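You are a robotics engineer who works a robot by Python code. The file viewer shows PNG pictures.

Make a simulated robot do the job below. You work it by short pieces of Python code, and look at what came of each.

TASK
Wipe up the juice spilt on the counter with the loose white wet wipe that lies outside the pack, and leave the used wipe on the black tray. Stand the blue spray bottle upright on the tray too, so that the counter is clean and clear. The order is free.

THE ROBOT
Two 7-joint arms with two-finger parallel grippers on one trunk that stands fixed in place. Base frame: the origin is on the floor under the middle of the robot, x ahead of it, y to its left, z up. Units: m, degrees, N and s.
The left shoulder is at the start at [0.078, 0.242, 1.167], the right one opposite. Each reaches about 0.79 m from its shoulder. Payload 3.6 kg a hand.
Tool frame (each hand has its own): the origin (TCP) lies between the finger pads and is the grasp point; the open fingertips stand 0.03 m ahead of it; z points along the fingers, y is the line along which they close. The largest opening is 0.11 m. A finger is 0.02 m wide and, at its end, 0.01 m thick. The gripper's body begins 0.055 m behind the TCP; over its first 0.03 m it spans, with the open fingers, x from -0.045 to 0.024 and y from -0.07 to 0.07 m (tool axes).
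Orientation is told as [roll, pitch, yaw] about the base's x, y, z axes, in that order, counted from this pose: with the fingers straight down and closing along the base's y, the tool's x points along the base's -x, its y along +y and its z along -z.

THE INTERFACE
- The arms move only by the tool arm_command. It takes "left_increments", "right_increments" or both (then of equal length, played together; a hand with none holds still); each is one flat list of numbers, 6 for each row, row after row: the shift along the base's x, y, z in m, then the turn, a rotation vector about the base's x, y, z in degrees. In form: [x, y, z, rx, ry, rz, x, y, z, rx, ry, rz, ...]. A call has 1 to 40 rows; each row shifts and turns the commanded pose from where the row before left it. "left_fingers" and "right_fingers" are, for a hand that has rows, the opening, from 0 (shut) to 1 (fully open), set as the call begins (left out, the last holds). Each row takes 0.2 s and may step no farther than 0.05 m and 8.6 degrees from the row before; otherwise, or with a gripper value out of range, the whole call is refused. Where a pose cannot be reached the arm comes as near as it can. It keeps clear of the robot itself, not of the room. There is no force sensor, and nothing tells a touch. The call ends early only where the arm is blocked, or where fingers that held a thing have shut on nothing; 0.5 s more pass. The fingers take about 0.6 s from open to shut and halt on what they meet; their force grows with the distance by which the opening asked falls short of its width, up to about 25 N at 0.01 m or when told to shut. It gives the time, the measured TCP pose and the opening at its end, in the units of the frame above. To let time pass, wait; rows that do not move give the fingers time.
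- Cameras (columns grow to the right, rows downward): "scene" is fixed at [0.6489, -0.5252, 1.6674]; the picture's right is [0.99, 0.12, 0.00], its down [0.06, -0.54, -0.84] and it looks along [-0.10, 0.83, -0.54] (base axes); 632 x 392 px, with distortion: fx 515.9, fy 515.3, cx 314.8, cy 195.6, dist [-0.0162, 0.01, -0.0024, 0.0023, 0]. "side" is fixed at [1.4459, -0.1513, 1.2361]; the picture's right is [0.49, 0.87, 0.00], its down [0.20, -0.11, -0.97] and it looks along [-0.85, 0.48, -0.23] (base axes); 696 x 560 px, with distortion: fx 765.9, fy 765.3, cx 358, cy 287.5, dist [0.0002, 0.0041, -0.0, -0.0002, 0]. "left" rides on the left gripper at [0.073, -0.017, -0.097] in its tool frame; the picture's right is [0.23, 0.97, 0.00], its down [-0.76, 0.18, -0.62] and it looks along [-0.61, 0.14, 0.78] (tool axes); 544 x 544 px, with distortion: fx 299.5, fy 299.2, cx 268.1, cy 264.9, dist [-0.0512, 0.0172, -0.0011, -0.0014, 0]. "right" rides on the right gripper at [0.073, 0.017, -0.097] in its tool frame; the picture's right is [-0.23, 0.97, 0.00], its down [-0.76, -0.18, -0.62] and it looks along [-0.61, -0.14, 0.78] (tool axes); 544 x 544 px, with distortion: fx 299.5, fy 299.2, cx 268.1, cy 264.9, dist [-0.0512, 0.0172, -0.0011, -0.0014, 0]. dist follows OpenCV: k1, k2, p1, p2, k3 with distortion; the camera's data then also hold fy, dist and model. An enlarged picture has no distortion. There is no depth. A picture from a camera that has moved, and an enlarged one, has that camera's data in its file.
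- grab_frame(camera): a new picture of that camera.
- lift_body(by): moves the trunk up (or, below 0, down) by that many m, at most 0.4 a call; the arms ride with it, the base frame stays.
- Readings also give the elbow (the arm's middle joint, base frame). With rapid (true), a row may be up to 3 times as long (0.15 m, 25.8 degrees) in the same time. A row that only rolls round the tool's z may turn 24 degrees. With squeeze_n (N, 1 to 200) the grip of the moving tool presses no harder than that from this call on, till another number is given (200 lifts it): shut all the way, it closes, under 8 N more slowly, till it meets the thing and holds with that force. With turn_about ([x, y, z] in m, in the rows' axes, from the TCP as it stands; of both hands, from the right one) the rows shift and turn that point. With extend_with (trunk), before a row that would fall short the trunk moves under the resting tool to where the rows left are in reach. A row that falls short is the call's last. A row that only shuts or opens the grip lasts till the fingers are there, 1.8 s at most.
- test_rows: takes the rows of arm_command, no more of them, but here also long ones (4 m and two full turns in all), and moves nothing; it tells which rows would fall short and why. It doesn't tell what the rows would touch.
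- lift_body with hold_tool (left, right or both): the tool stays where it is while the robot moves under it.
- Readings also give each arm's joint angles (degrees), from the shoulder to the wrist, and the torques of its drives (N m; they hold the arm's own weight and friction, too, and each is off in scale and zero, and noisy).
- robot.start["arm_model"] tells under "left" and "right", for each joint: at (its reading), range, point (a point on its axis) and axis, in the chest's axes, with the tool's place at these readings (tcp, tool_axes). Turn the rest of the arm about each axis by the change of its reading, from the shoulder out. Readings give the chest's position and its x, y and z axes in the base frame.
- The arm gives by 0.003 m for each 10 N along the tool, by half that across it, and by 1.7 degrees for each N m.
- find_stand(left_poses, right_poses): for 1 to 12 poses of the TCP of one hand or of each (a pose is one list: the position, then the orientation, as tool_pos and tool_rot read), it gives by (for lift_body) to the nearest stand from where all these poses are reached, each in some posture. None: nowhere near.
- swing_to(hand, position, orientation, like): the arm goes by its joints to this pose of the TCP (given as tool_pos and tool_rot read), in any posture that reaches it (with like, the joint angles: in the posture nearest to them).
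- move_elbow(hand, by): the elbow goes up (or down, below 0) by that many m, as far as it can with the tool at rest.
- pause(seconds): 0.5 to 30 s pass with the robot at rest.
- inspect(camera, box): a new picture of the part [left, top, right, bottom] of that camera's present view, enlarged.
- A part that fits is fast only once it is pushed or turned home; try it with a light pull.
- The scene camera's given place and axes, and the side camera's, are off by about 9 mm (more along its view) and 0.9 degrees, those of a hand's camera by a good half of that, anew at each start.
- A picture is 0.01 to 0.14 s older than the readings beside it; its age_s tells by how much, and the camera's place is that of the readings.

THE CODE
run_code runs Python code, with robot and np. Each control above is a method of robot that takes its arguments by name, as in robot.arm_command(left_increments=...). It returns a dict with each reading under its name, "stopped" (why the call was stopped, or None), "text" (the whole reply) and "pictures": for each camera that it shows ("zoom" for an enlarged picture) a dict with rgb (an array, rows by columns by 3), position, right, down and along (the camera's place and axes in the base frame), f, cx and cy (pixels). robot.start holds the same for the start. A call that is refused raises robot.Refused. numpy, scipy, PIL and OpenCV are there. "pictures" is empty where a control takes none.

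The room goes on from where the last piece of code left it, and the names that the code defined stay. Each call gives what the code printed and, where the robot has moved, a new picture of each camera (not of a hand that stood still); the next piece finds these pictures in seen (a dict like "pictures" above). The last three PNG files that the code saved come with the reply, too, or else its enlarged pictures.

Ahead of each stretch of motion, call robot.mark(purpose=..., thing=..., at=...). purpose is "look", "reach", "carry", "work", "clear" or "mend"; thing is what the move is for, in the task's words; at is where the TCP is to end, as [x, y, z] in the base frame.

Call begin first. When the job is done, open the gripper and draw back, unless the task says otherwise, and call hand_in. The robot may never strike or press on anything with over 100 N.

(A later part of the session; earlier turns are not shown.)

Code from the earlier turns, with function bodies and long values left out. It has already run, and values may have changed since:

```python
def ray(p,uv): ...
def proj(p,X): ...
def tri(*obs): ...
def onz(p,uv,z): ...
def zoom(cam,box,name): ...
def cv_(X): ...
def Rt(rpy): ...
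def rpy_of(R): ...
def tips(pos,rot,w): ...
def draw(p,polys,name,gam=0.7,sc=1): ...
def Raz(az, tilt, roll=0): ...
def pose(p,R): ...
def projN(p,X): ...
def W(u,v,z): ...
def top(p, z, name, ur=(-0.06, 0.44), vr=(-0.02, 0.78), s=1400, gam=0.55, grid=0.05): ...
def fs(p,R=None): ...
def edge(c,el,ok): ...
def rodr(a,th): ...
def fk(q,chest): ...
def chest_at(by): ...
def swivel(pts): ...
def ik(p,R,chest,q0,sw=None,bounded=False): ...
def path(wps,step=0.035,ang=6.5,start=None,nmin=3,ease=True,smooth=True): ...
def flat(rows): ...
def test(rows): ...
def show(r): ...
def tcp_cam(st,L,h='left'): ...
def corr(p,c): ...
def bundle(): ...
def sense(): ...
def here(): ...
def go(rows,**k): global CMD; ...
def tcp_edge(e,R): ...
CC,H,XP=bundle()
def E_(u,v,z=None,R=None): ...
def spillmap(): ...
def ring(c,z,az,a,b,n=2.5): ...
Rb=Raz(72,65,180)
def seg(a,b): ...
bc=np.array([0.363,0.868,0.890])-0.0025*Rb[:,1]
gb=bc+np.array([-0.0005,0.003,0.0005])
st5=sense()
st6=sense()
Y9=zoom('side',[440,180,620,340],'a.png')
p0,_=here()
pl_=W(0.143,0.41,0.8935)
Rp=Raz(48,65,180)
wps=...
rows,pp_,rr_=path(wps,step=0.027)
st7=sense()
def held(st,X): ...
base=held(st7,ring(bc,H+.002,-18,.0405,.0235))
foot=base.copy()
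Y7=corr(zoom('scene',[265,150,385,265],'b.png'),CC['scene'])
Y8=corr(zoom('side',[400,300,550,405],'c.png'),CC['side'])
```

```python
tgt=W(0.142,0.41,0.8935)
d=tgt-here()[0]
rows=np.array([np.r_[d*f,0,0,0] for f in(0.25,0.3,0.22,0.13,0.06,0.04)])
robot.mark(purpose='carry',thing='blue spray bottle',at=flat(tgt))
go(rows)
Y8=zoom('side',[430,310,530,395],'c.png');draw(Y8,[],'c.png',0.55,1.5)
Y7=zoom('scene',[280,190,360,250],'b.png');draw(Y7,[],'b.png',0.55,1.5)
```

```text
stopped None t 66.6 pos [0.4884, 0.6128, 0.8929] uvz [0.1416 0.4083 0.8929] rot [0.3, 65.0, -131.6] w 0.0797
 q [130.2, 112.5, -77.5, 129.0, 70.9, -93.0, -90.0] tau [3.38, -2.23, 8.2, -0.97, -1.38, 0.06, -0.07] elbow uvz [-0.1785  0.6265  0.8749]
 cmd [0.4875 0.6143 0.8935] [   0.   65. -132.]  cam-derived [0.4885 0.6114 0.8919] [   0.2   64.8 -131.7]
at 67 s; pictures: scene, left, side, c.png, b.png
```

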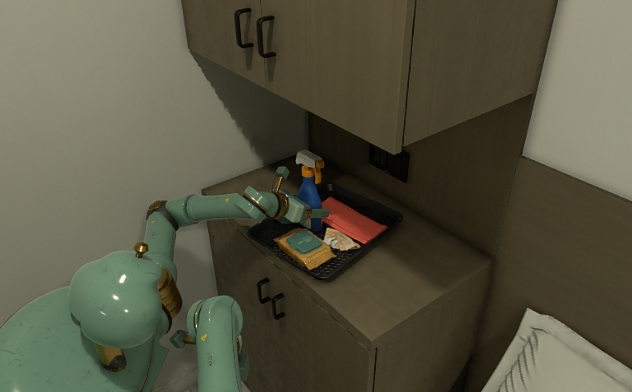

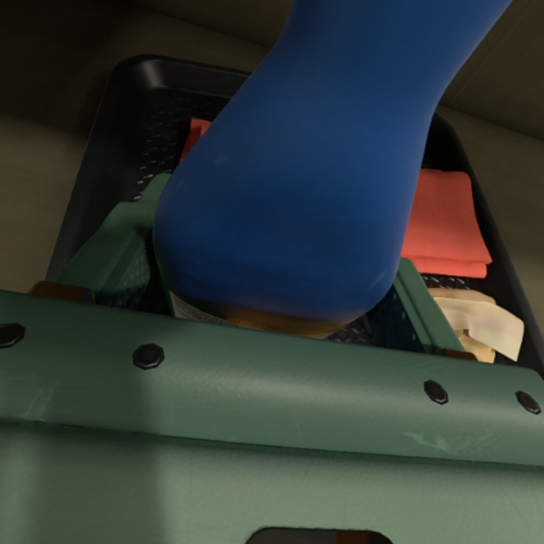

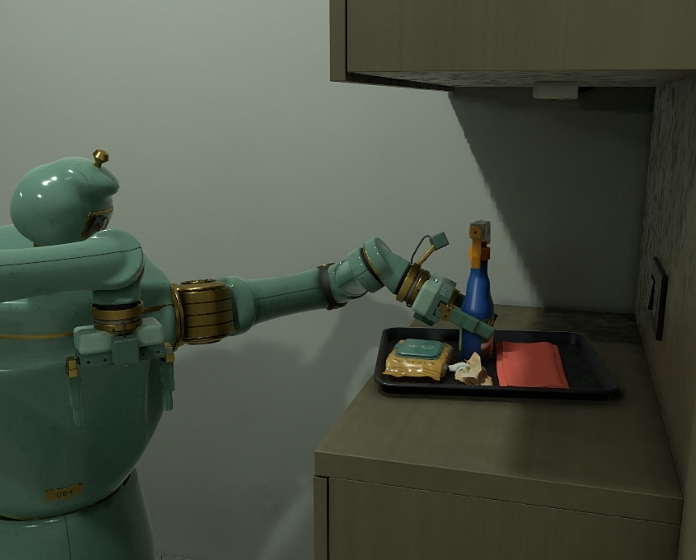

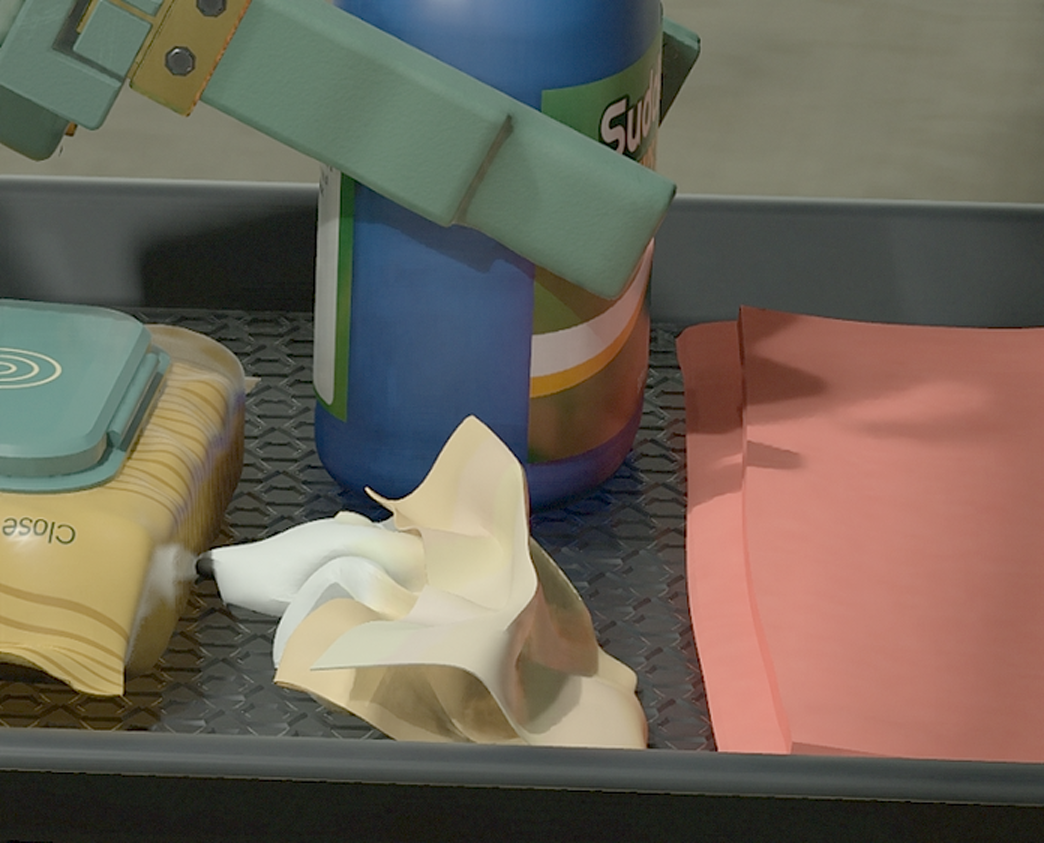

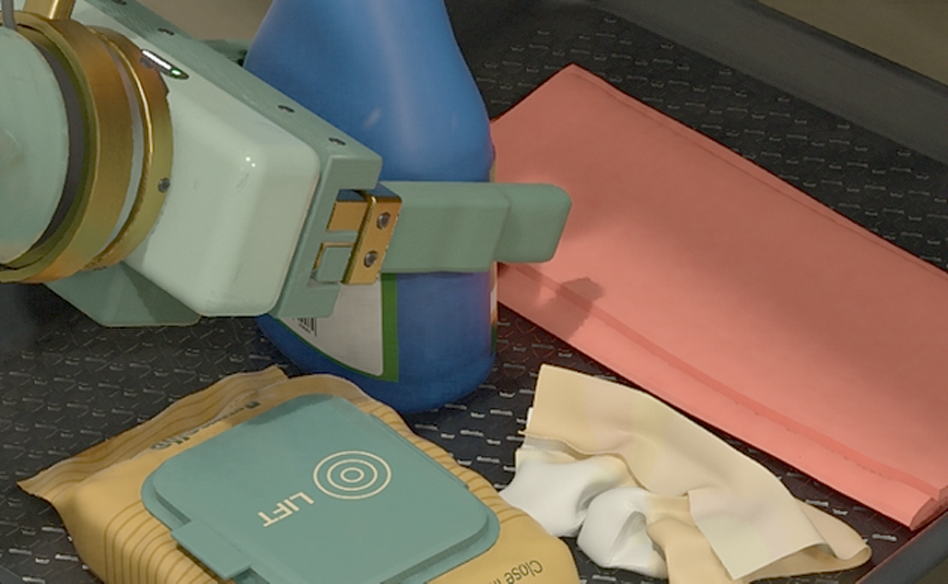

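```python
go(np.array([[-0.0004,-0.0004,-0.002,0,0,0]]))
Y8=zoom('side',[430,310,530,395],'c.png');draw(Y8,[],'c.png',0.55,1.5)
```

```text
stopped None t 67.2 pos [0.4881, 0.6135, 0.8933] uvz [0.1418 0.409  0.8933] rot [0.3, 65.3, -131.7] w 0.0797
 q [130.1, 112.8, -77.7, 129.3, 70.5, -92.7, -89.9] tau [0.86, -1.6, 4.79, -0.22, 0.01, 0.05, -0.01] elbow uvz [-0.1845  0.6314  0.8755]
 cmd [0.4871 0.6139 0.8915] [   0.   65. -132.]  cam-derived [0.4872 0.6116 0.8939] [  -0.    65.2 -131.9]
at 67 s; pictures: scene, side, c.png
```

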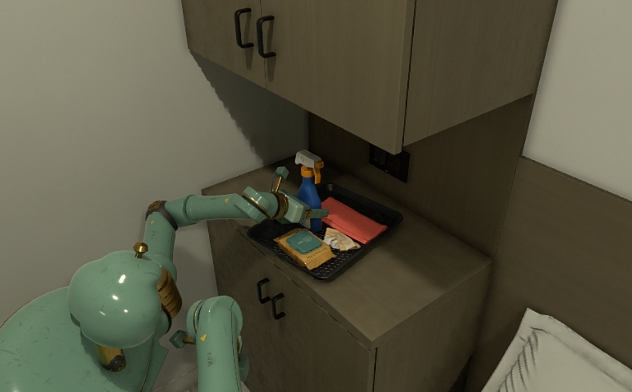

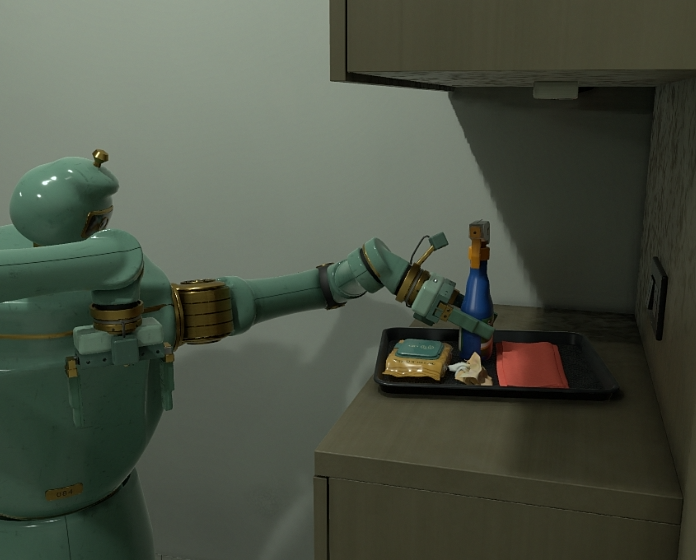

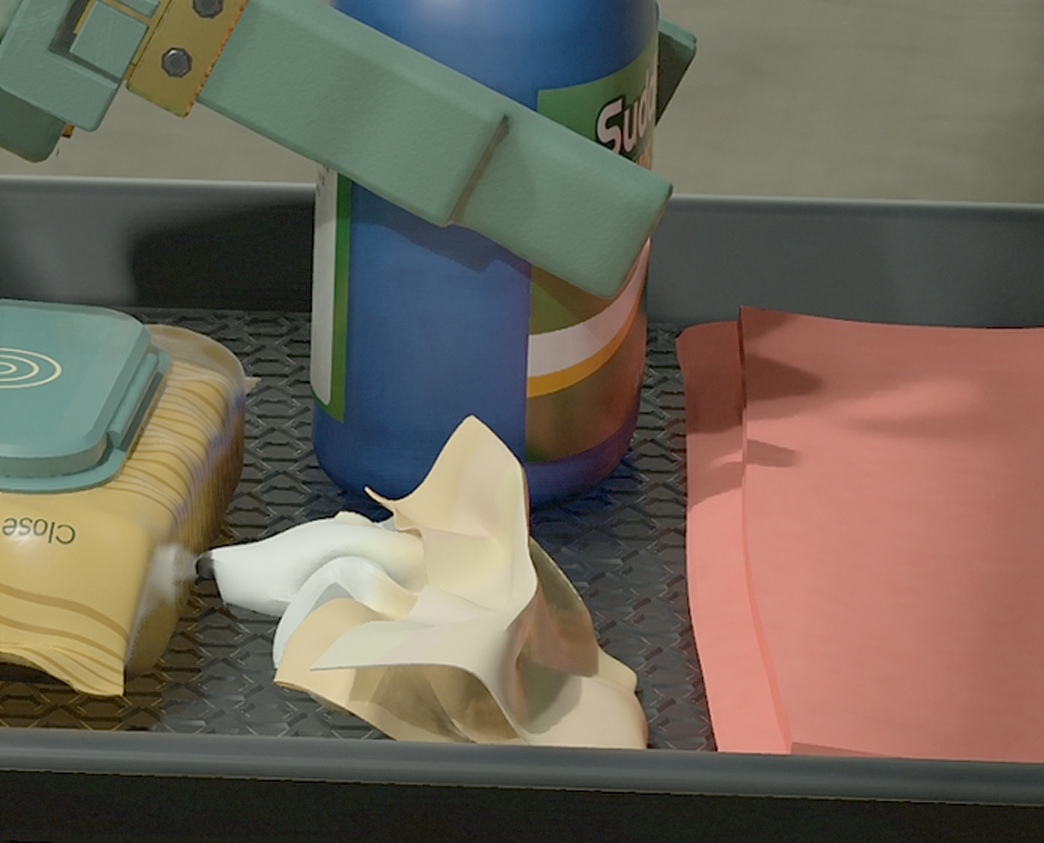

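```python
p0,R_=here()
wps=[(p0-0.075*R_[:,2],R_),(W(0.02,0.445,0.985),R_)]
rows=path(wps,step=0.025)[0]
t=robot.test_rows(left_increments=flat(rows))['text'];print(t)
if 'every row' in t:
    robot.mark(purpose='clear',thing='blue spray bottle',at=flat(wps[-1][0]))
    r=go(np.zeros((1,6)),left_fingers=1.0)
    if r['left_grip_width']>0.105: go(rows)
    Y8=zoom('side',[330,200,660,490],'a.png');draw(Y8,[],'a.png',0.7,1.5)
    Y7=zoom('scene',[240,140,490,350],'b.png');draw(Y7,[],'b.png',0.7,2)
    _=spillmap()
```

```text
every row is in reach
stopped None t 67.8 pos [0.488, 0.6131, 0.8909] uvz [0.1415 0.4088 0.8909] rot [0.2, 65.3, -131.7] w 0.1096
 q [130.0, 113.0, -78.1, 129.5, 70.0, -92.3, -89.8] tau [2.0, -1.87, 6.3, -0.41, -0.7, 0.05, -0.04] elbow uvz [-0.1799  0.6286  0.8749]
 cmd [0.4871 0.6139 0.8915] [   0.   65. -132.]  cam-derived [0.4868 0.6114 0.8912] [   0.2   65.  -131.6]
stopped None t 70.1 pos [0.3751, 0.5511, 0.9838] uvz [0.0178 0.4448 0.9838] rot [0.2, 65.3, -131.8] w 0.1096
 q [130.2, 120.4, -45.5, 140.0, 108.9, -118.8, -85.7] tau [-1.7, -2.41, 3.88, -2.66, -0.72, 0.03, 0.0] elbow uvz [-0.2285  0.6481  0.8812]
 cmd [0.3765 0.5528 0.985 ] [   0.   65. -132.]  cam-derived [0.3754 0.5501 0.9838] [  -0.    65.1 -131.9]
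at 70 s; pictures: scene, left, side, a.png, b.png, m.png
```

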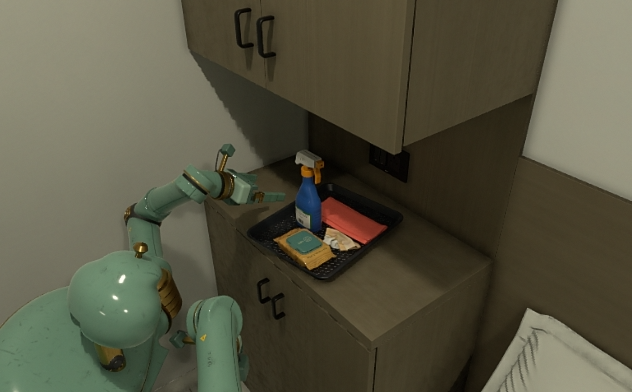

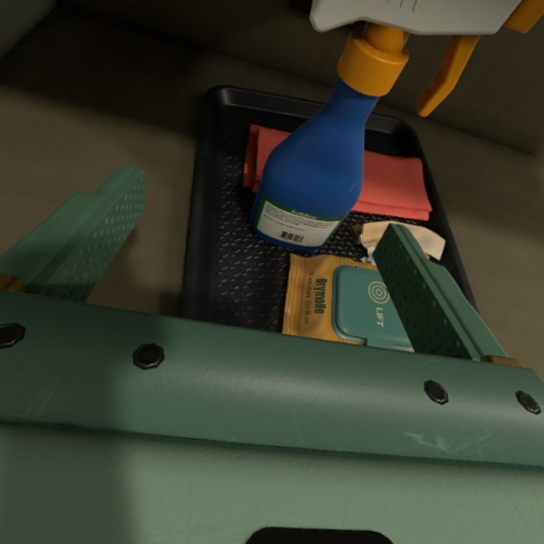

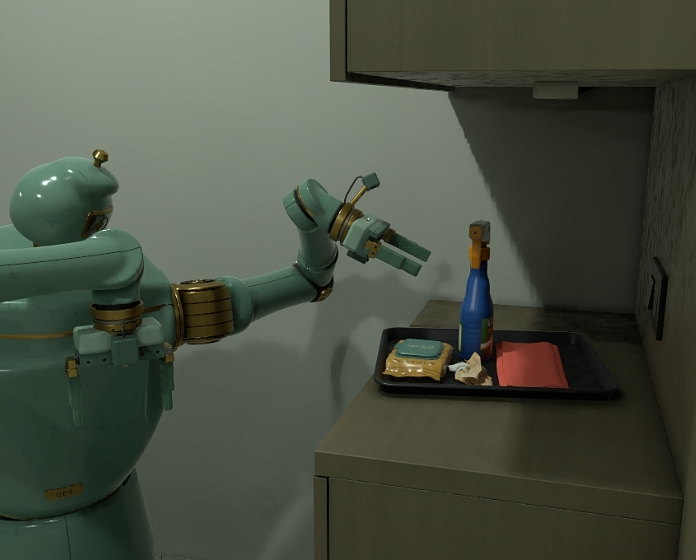

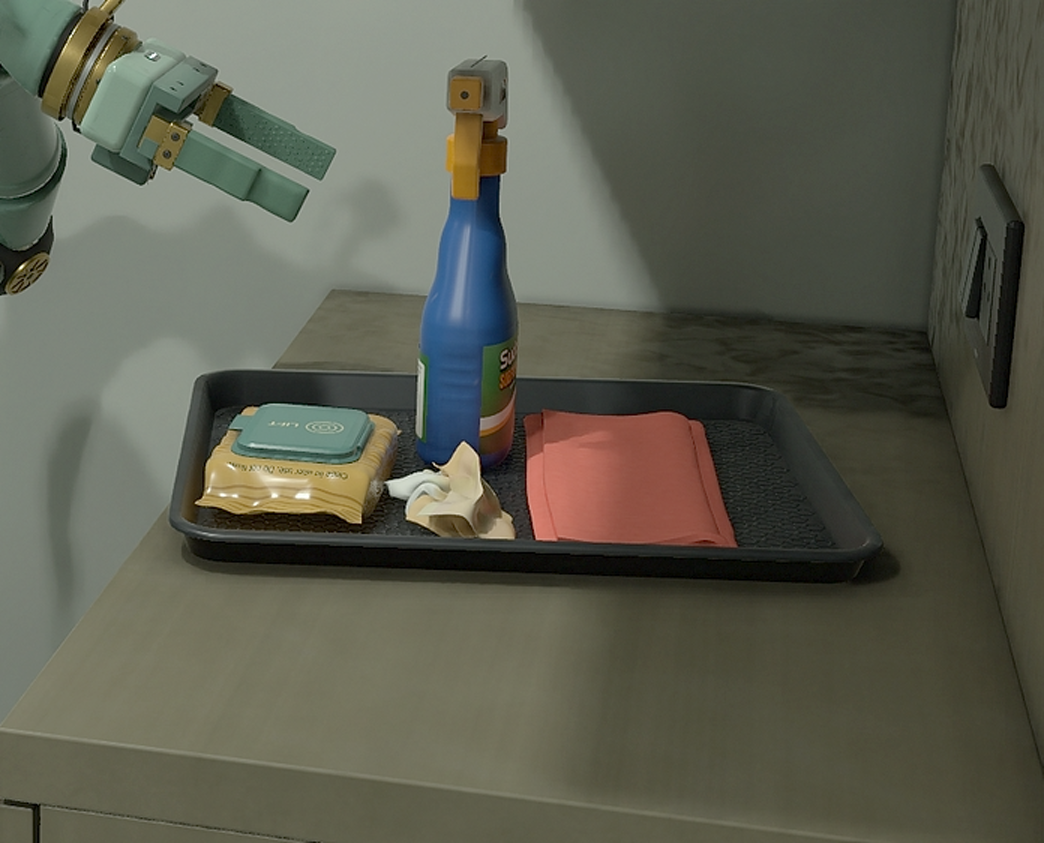

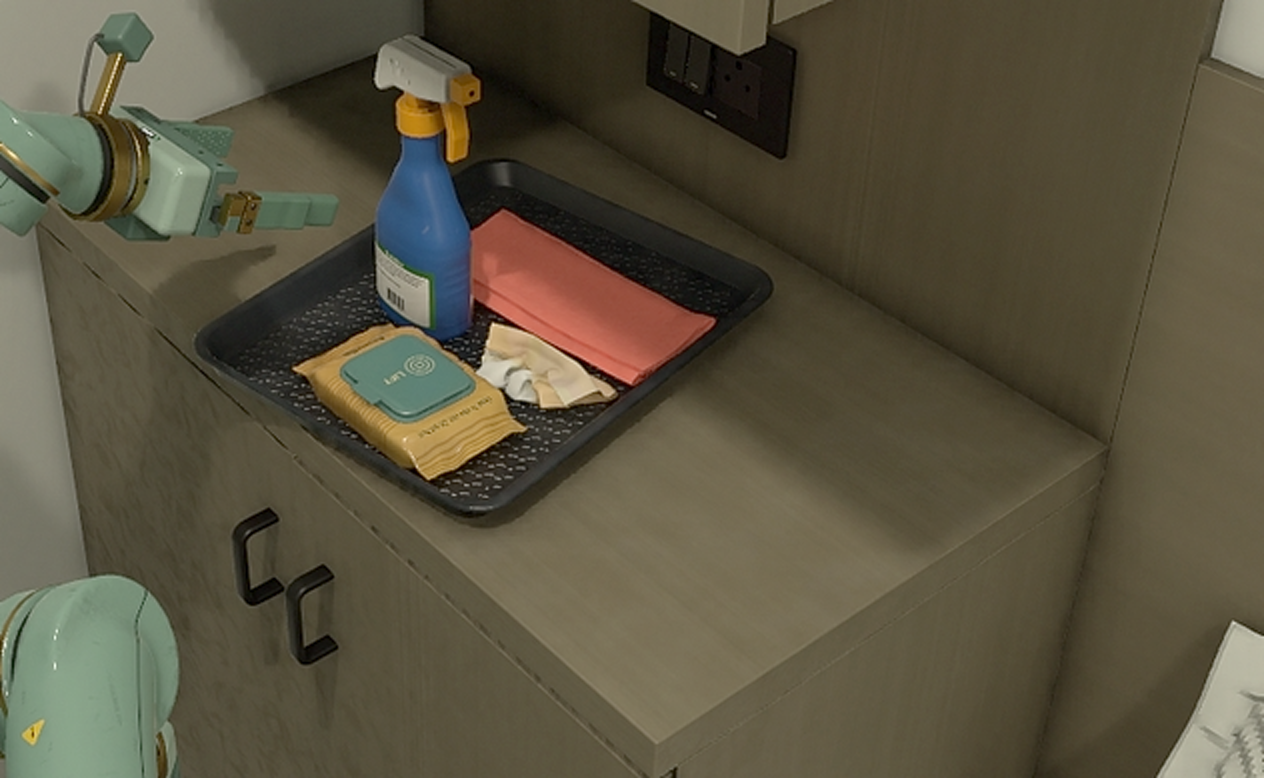

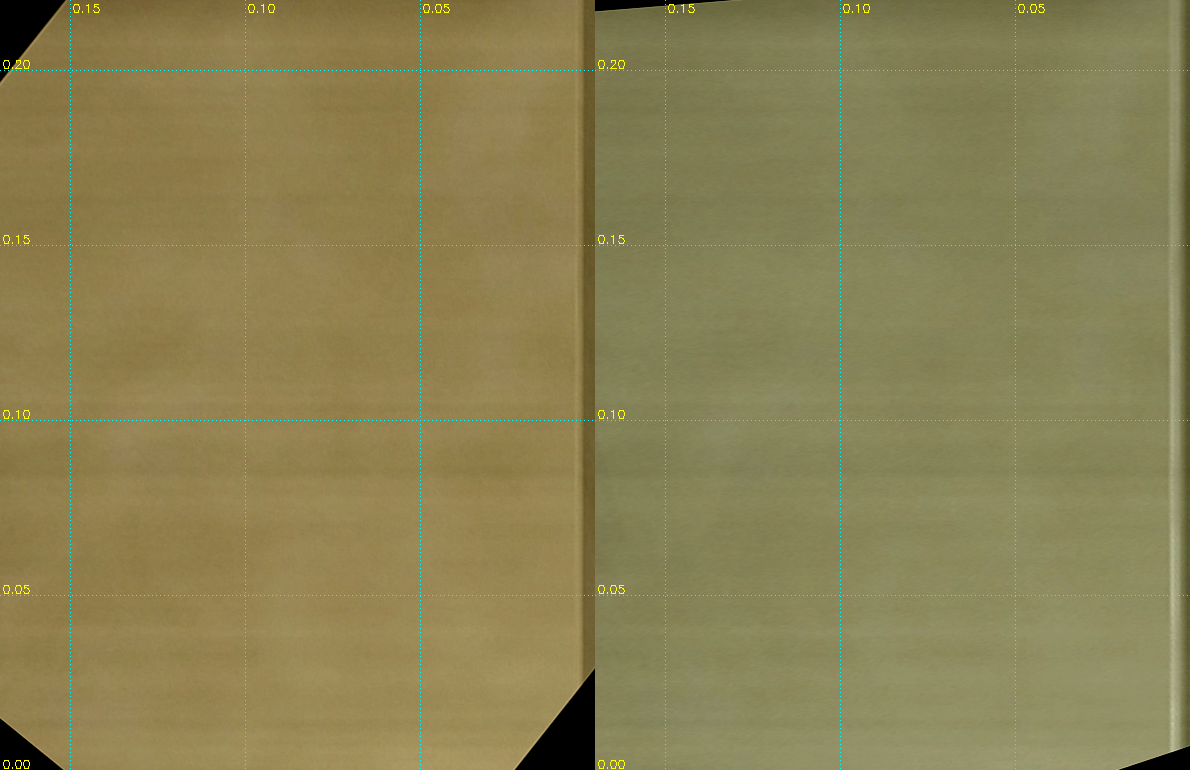

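Request:
hand_in()

```text
Handed in.
```

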